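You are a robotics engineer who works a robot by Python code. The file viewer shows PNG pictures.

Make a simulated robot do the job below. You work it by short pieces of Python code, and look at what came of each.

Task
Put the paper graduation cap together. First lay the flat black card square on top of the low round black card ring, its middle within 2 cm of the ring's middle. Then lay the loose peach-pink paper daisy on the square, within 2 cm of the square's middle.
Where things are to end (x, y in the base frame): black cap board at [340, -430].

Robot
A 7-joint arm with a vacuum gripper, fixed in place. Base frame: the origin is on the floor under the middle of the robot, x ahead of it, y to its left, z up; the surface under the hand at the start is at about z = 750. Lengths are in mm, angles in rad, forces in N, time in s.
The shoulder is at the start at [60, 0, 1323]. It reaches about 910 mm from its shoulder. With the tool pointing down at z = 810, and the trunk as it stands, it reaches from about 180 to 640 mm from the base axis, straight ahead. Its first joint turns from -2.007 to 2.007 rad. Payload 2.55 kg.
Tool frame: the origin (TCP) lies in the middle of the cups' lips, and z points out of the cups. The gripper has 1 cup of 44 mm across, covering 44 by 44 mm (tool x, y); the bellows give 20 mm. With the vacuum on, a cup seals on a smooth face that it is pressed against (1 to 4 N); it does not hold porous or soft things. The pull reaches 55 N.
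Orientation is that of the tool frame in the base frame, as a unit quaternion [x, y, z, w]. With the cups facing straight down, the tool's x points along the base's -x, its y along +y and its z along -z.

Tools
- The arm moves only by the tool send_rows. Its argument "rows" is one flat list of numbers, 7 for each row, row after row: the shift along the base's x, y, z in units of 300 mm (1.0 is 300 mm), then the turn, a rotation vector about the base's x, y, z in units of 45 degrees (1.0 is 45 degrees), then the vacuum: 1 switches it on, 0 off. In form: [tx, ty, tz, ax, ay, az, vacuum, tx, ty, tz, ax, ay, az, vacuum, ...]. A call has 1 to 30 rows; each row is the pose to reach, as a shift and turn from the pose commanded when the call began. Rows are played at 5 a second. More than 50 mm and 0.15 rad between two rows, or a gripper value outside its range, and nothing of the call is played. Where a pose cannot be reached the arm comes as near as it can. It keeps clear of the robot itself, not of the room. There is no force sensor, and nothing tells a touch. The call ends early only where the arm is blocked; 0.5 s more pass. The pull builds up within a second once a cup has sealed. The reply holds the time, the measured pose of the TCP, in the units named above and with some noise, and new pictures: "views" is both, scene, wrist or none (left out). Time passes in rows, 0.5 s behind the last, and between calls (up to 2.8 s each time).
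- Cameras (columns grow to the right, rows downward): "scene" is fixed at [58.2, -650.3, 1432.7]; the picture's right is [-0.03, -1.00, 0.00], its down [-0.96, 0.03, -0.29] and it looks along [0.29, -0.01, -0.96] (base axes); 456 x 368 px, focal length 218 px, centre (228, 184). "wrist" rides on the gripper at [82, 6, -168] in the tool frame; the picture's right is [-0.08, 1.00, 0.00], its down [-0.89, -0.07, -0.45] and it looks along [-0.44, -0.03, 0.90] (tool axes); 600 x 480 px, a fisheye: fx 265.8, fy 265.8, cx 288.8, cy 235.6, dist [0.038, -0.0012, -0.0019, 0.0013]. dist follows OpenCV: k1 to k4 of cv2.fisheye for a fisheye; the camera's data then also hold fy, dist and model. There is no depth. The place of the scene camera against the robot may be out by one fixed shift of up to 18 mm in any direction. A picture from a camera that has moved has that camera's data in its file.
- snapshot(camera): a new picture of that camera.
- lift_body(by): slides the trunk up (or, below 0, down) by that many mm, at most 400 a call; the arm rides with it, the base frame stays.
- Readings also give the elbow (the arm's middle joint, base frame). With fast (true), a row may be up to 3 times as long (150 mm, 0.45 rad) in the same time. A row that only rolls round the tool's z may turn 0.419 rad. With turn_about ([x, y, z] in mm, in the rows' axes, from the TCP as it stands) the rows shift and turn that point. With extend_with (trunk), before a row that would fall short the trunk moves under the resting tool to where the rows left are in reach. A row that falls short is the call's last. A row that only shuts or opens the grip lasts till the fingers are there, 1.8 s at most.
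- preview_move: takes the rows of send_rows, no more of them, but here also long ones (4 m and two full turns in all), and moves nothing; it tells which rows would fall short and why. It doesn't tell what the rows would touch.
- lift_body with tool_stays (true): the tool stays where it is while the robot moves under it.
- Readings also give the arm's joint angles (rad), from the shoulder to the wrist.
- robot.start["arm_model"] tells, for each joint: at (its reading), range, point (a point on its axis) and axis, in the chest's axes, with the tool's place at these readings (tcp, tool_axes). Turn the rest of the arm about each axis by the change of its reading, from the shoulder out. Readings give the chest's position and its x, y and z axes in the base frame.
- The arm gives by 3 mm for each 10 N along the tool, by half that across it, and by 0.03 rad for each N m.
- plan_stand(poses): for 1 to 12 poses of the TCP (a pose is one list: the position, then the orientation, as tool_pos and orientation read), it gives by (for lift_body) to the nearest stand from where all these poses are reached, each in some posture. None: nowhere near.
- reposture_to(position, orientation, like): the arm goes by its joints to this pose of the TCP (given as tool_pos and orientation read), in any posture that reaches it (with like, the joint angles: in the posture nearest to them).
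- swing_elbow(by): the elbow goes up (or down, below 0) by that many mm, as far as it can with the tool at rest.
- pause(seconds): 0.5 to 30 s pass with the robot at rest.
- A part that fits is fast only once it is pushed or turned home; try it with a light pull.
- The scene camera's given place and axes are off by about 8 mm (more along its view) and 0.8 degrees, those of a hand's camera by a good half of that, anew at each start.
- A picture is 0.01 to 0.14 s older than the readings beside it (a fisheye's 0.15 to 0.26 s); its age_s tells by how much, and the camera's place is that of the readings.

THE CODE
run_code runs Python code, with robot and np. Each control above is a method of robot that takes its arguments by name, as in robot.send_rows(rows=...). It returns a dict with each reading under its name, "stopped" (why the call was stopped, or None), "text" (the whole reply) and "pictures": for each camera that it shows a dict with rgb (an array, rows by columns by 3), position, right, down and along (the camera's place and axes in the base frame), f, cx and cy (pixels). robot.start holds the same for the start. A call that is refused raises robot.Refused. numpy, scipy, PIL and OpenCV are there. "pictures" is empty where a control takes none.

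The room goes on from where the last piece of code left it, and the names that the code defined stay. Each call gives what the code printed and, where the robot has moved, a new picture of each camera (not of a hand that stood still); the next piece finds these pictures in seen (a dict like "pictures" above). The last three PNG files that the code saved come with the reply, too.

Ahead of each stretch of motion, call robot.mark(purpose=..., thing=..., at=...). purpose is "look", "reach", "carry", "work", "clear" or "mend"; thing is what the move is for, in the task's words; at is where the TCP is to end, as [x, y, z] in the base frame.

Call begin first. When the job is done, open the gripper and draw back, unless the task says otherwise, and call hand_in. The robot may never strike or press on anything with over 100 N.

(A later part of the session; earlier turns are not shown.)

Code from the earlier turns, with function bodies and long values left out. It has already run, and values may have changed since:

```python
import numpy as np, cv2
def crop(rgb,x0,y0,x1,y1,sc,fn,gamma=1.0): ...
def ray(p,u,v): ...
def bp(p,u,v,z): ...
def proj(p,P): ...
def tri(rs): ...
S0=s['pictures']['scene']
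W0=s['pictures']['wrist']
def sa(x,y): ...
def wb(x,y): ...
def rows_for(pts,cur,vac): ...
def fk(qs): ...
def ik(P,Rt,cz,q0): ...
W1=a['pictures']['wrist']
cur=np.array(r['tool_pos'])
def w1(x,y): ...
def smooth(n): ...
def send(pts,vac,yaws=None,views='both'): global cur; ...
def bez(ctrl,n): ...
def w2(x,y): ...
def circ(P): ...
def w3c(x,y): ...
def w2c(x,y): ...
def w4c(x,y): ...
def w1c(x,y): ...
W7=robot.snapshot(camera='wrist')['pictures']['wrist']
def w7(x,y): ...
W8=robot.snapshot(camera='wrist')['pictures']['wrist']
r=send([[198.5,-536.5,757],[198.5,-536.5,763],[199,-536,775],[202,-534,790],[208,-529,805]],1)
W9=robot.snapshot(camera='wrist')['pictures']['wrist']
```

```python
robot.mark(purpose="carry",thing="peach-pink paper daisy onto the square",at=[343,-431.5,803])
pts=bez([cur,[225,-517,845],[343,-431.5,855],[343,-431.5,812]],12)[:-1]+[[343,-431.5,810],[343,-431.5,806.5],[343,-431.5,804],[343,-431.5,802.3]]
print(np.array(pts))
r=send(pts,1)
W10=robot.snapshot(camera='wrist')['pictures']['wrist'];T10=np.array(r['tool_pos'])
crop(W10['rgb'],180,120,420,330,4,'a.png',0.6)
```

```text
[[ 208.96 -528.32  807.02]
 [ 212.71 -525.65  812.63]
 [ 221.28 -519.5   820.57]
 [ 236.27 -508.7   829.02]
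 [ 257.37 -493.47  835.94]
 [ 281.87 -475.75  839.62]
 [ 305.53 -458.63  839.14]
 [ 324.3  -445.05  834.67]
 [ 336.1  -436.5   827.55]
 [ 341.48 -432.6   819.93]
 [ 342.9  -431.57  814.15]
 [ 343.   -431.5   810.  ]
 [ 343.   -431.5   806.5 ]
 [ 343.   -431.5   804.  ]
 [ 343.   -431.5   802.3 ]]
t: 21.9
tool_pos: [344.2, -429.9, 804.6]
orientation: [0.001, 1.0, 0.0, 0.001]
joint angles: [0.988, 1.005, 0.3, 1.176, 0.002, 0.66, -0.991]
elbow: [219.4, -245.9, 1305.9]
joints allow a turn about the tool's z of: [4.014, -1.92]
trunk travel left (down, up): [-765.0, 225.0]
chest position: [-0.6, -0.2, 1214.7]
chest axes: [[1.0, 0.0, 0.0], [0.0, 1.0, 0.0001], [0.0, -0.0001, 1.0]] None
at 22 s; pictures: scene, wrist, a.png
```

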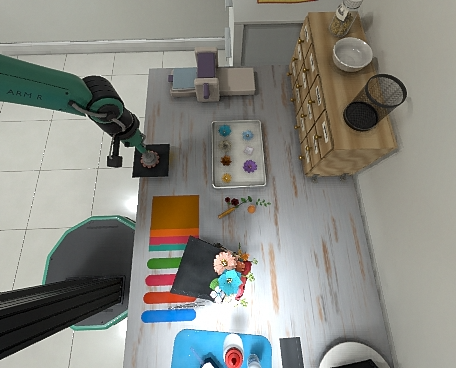

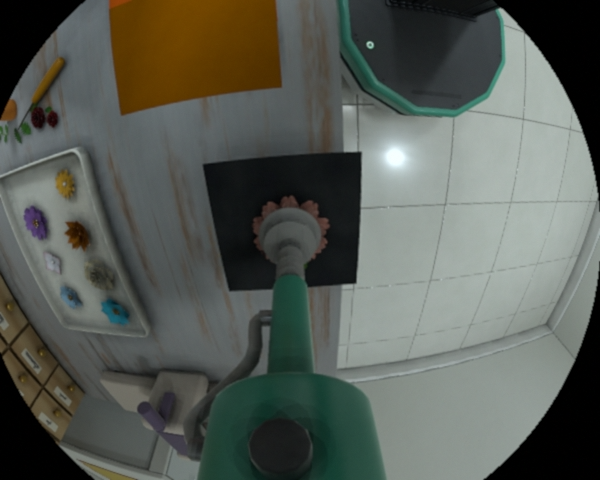

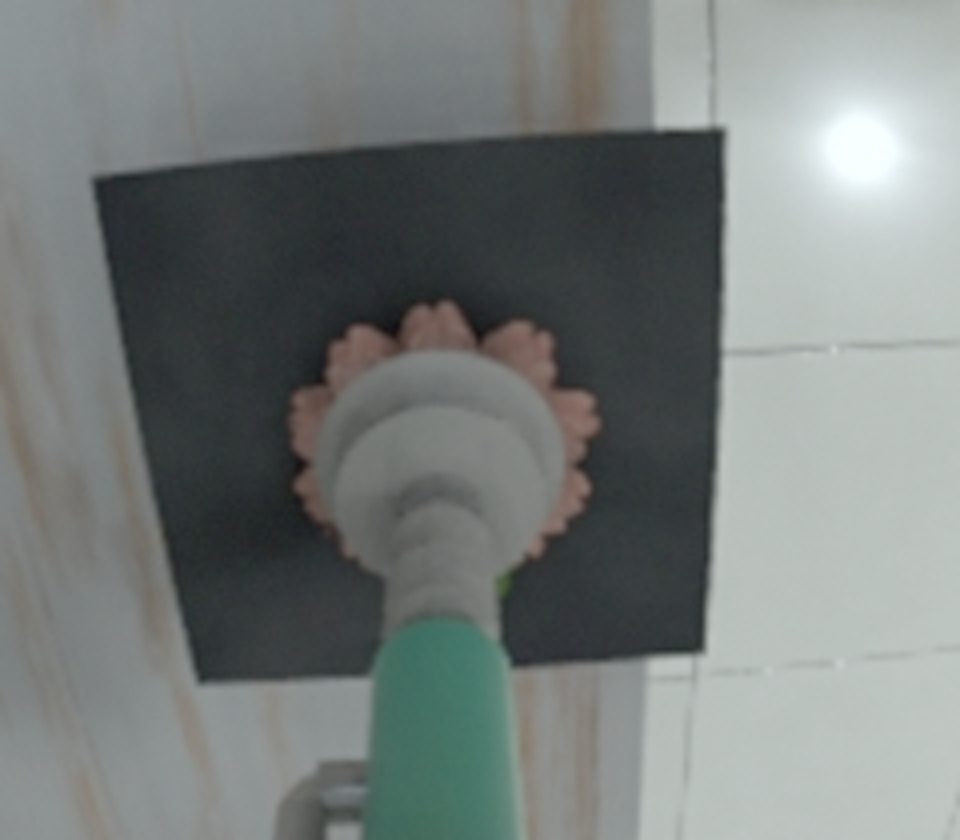

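```python
end=[285,-365,890]
pts=[[343.3,-431,803],[343.3,-431,803.7],[343.3,-431,804.2],[343.3,-431,804.6],[343.3,-431,808],[343,-431,817],[341,-429,832],[334,-421,850],[321,-406,867],[305,-388,880],[292,-373,887],end]
print(robot.preview_move(rows=rows_for(pts,cur,0))['text'])
robot.mark(purpose="clear",thing="peach-pink paper daisy",at=end)
r=send(pts,0)
W11=robot.snapshot(camera='wrist')['pictures']['wrist'];S11=robot.snapshot(camera='scene')['pictures']['scene']
crop(W11['rgb'],140,150,340,330,5,'a.png',0.6)
crop(S11['rgb'],110,110,280,280,6,'b.png',0.7)
```

```text
every row is in reach
t: 25.0
tool_pos: [285.8, -365.8, 891.4]
orientation: [0.0, 1.0, -0.002, 0.002]
joint angles: [1.019, 0.536, 0.41, 1.63, 0.003, 0.562, -1.021]
elbow: [179.4, -194.7, 1411.8]
joints allow a turn about the tool's z of: [4.014, -1.92]
trunk travel left (down, up): [-765.0, 225.0]
chest position: [-0.4, -0.5, 1214.6]
chest axes: [[1.0, 0.0, -0.0001], [0.0, 1.0, 0.0003], [0.0001, -0.0003, 1.0]] None
at 25 s; pictures: scene, wrist, a.png, b.png
```

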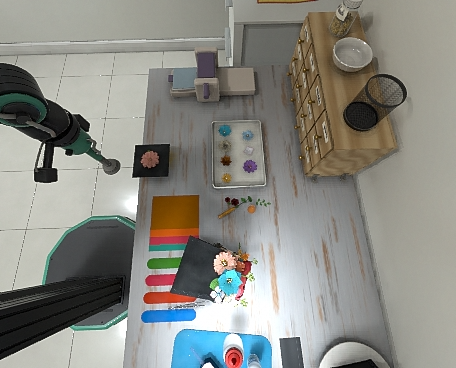

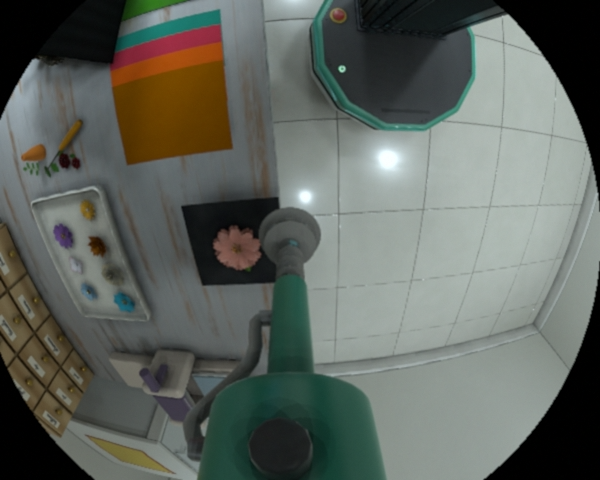

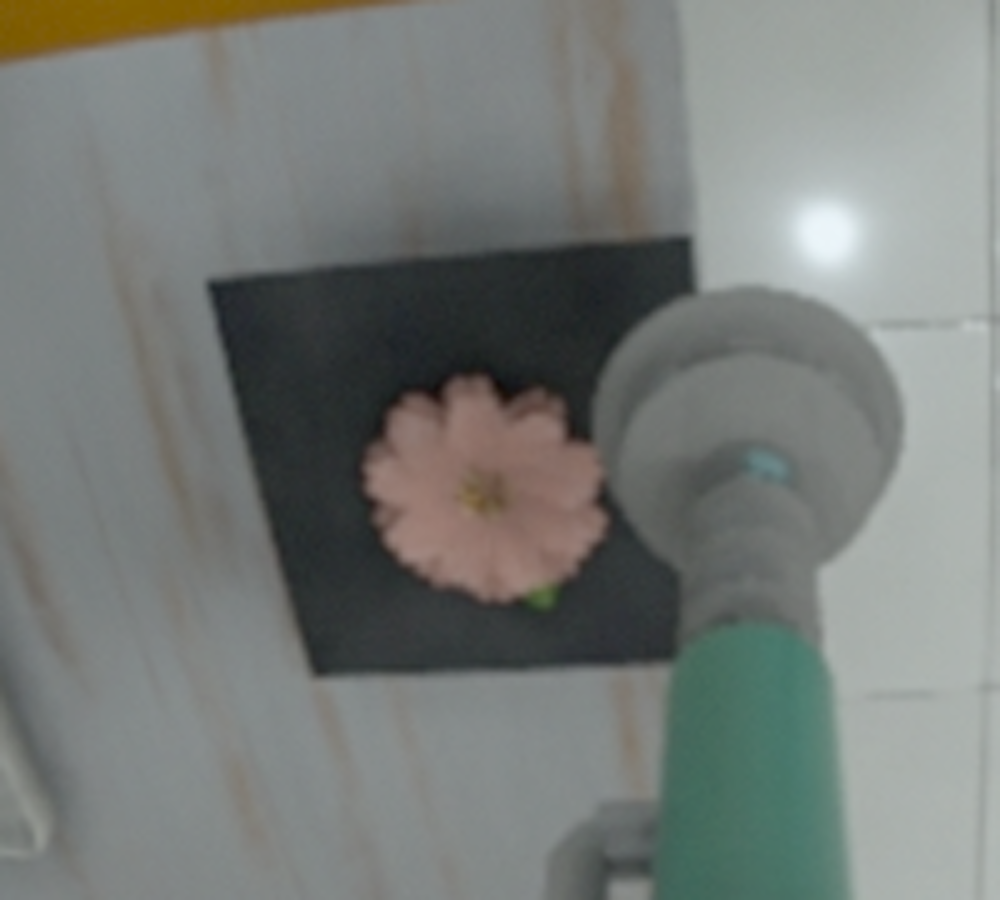

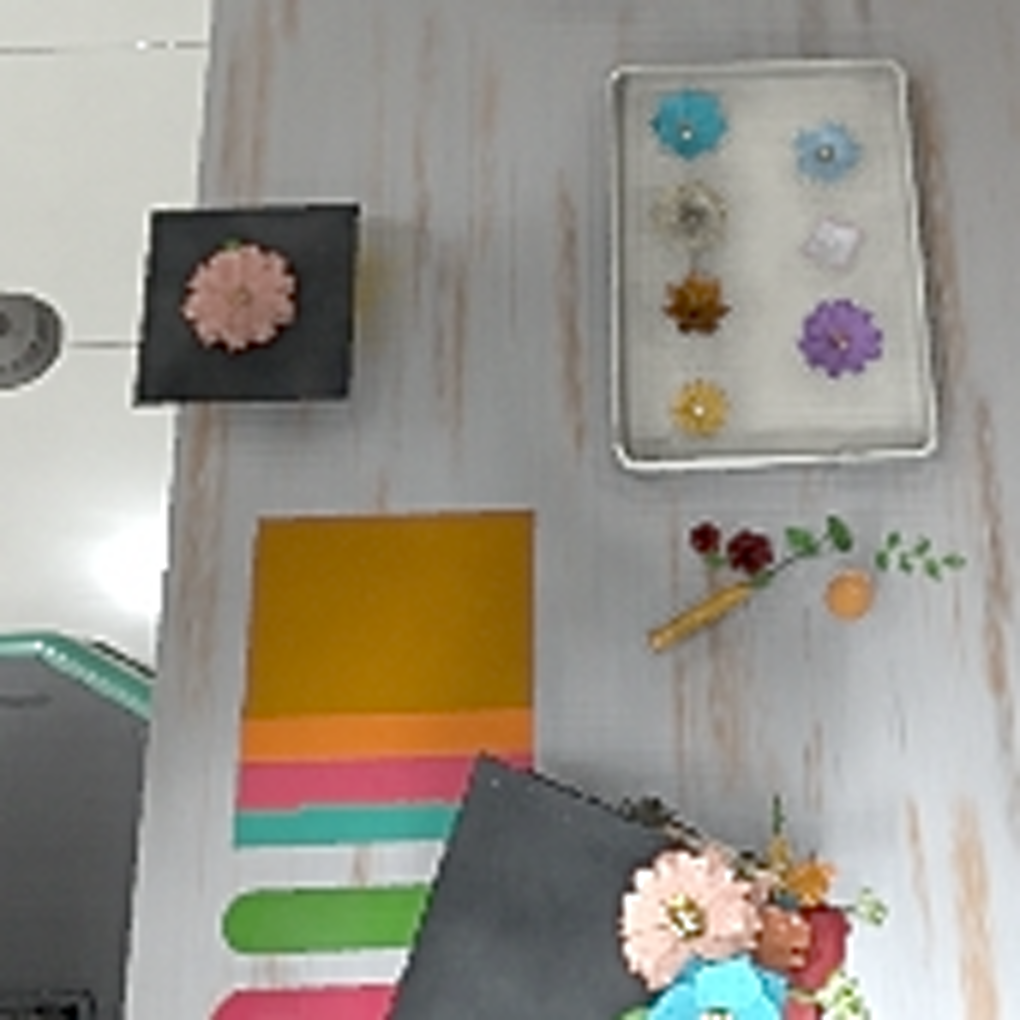

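```python
def w11(x,y):return 140+(x+.5)/5-.5,150+(y+.5)/5-.5
A,B,D=[bp(W11,*w11(*c),795.5) for c in [(207,283),(692,237),(314,677)]]
print('square',(B+D)/2,np.linalg.norm(A-B),np.linalg.norm(A-D),'daisy',bp(W11,*w11(482,492),799))
Cs=np.array([bp(S11,*sa(*c),795.5) for c in [(151,210),(360,204),(348,398),(135,405)]]).mean(0)
print('scene: square',Cs,'ring top at start',bp(S0,*sa(245,308),794),'daisy',bp(S11,*sa(241,296),801))
```

```text
square [ 343.45 -432.76  795.5 ] 108.38937845967892 107.62928575628186 daisy [ 344.55 -431.75  799.  ]
scene: square [ 336.62 -414.31  795.5 ] ring top at start [ 333.89 -412.04  794.  ] daisy [ 337.72 -412.04  801.  ]
at 25 s; pictures: none, as the robot has not moved
```

Request:
hand_in()

```text
Handed in.
```

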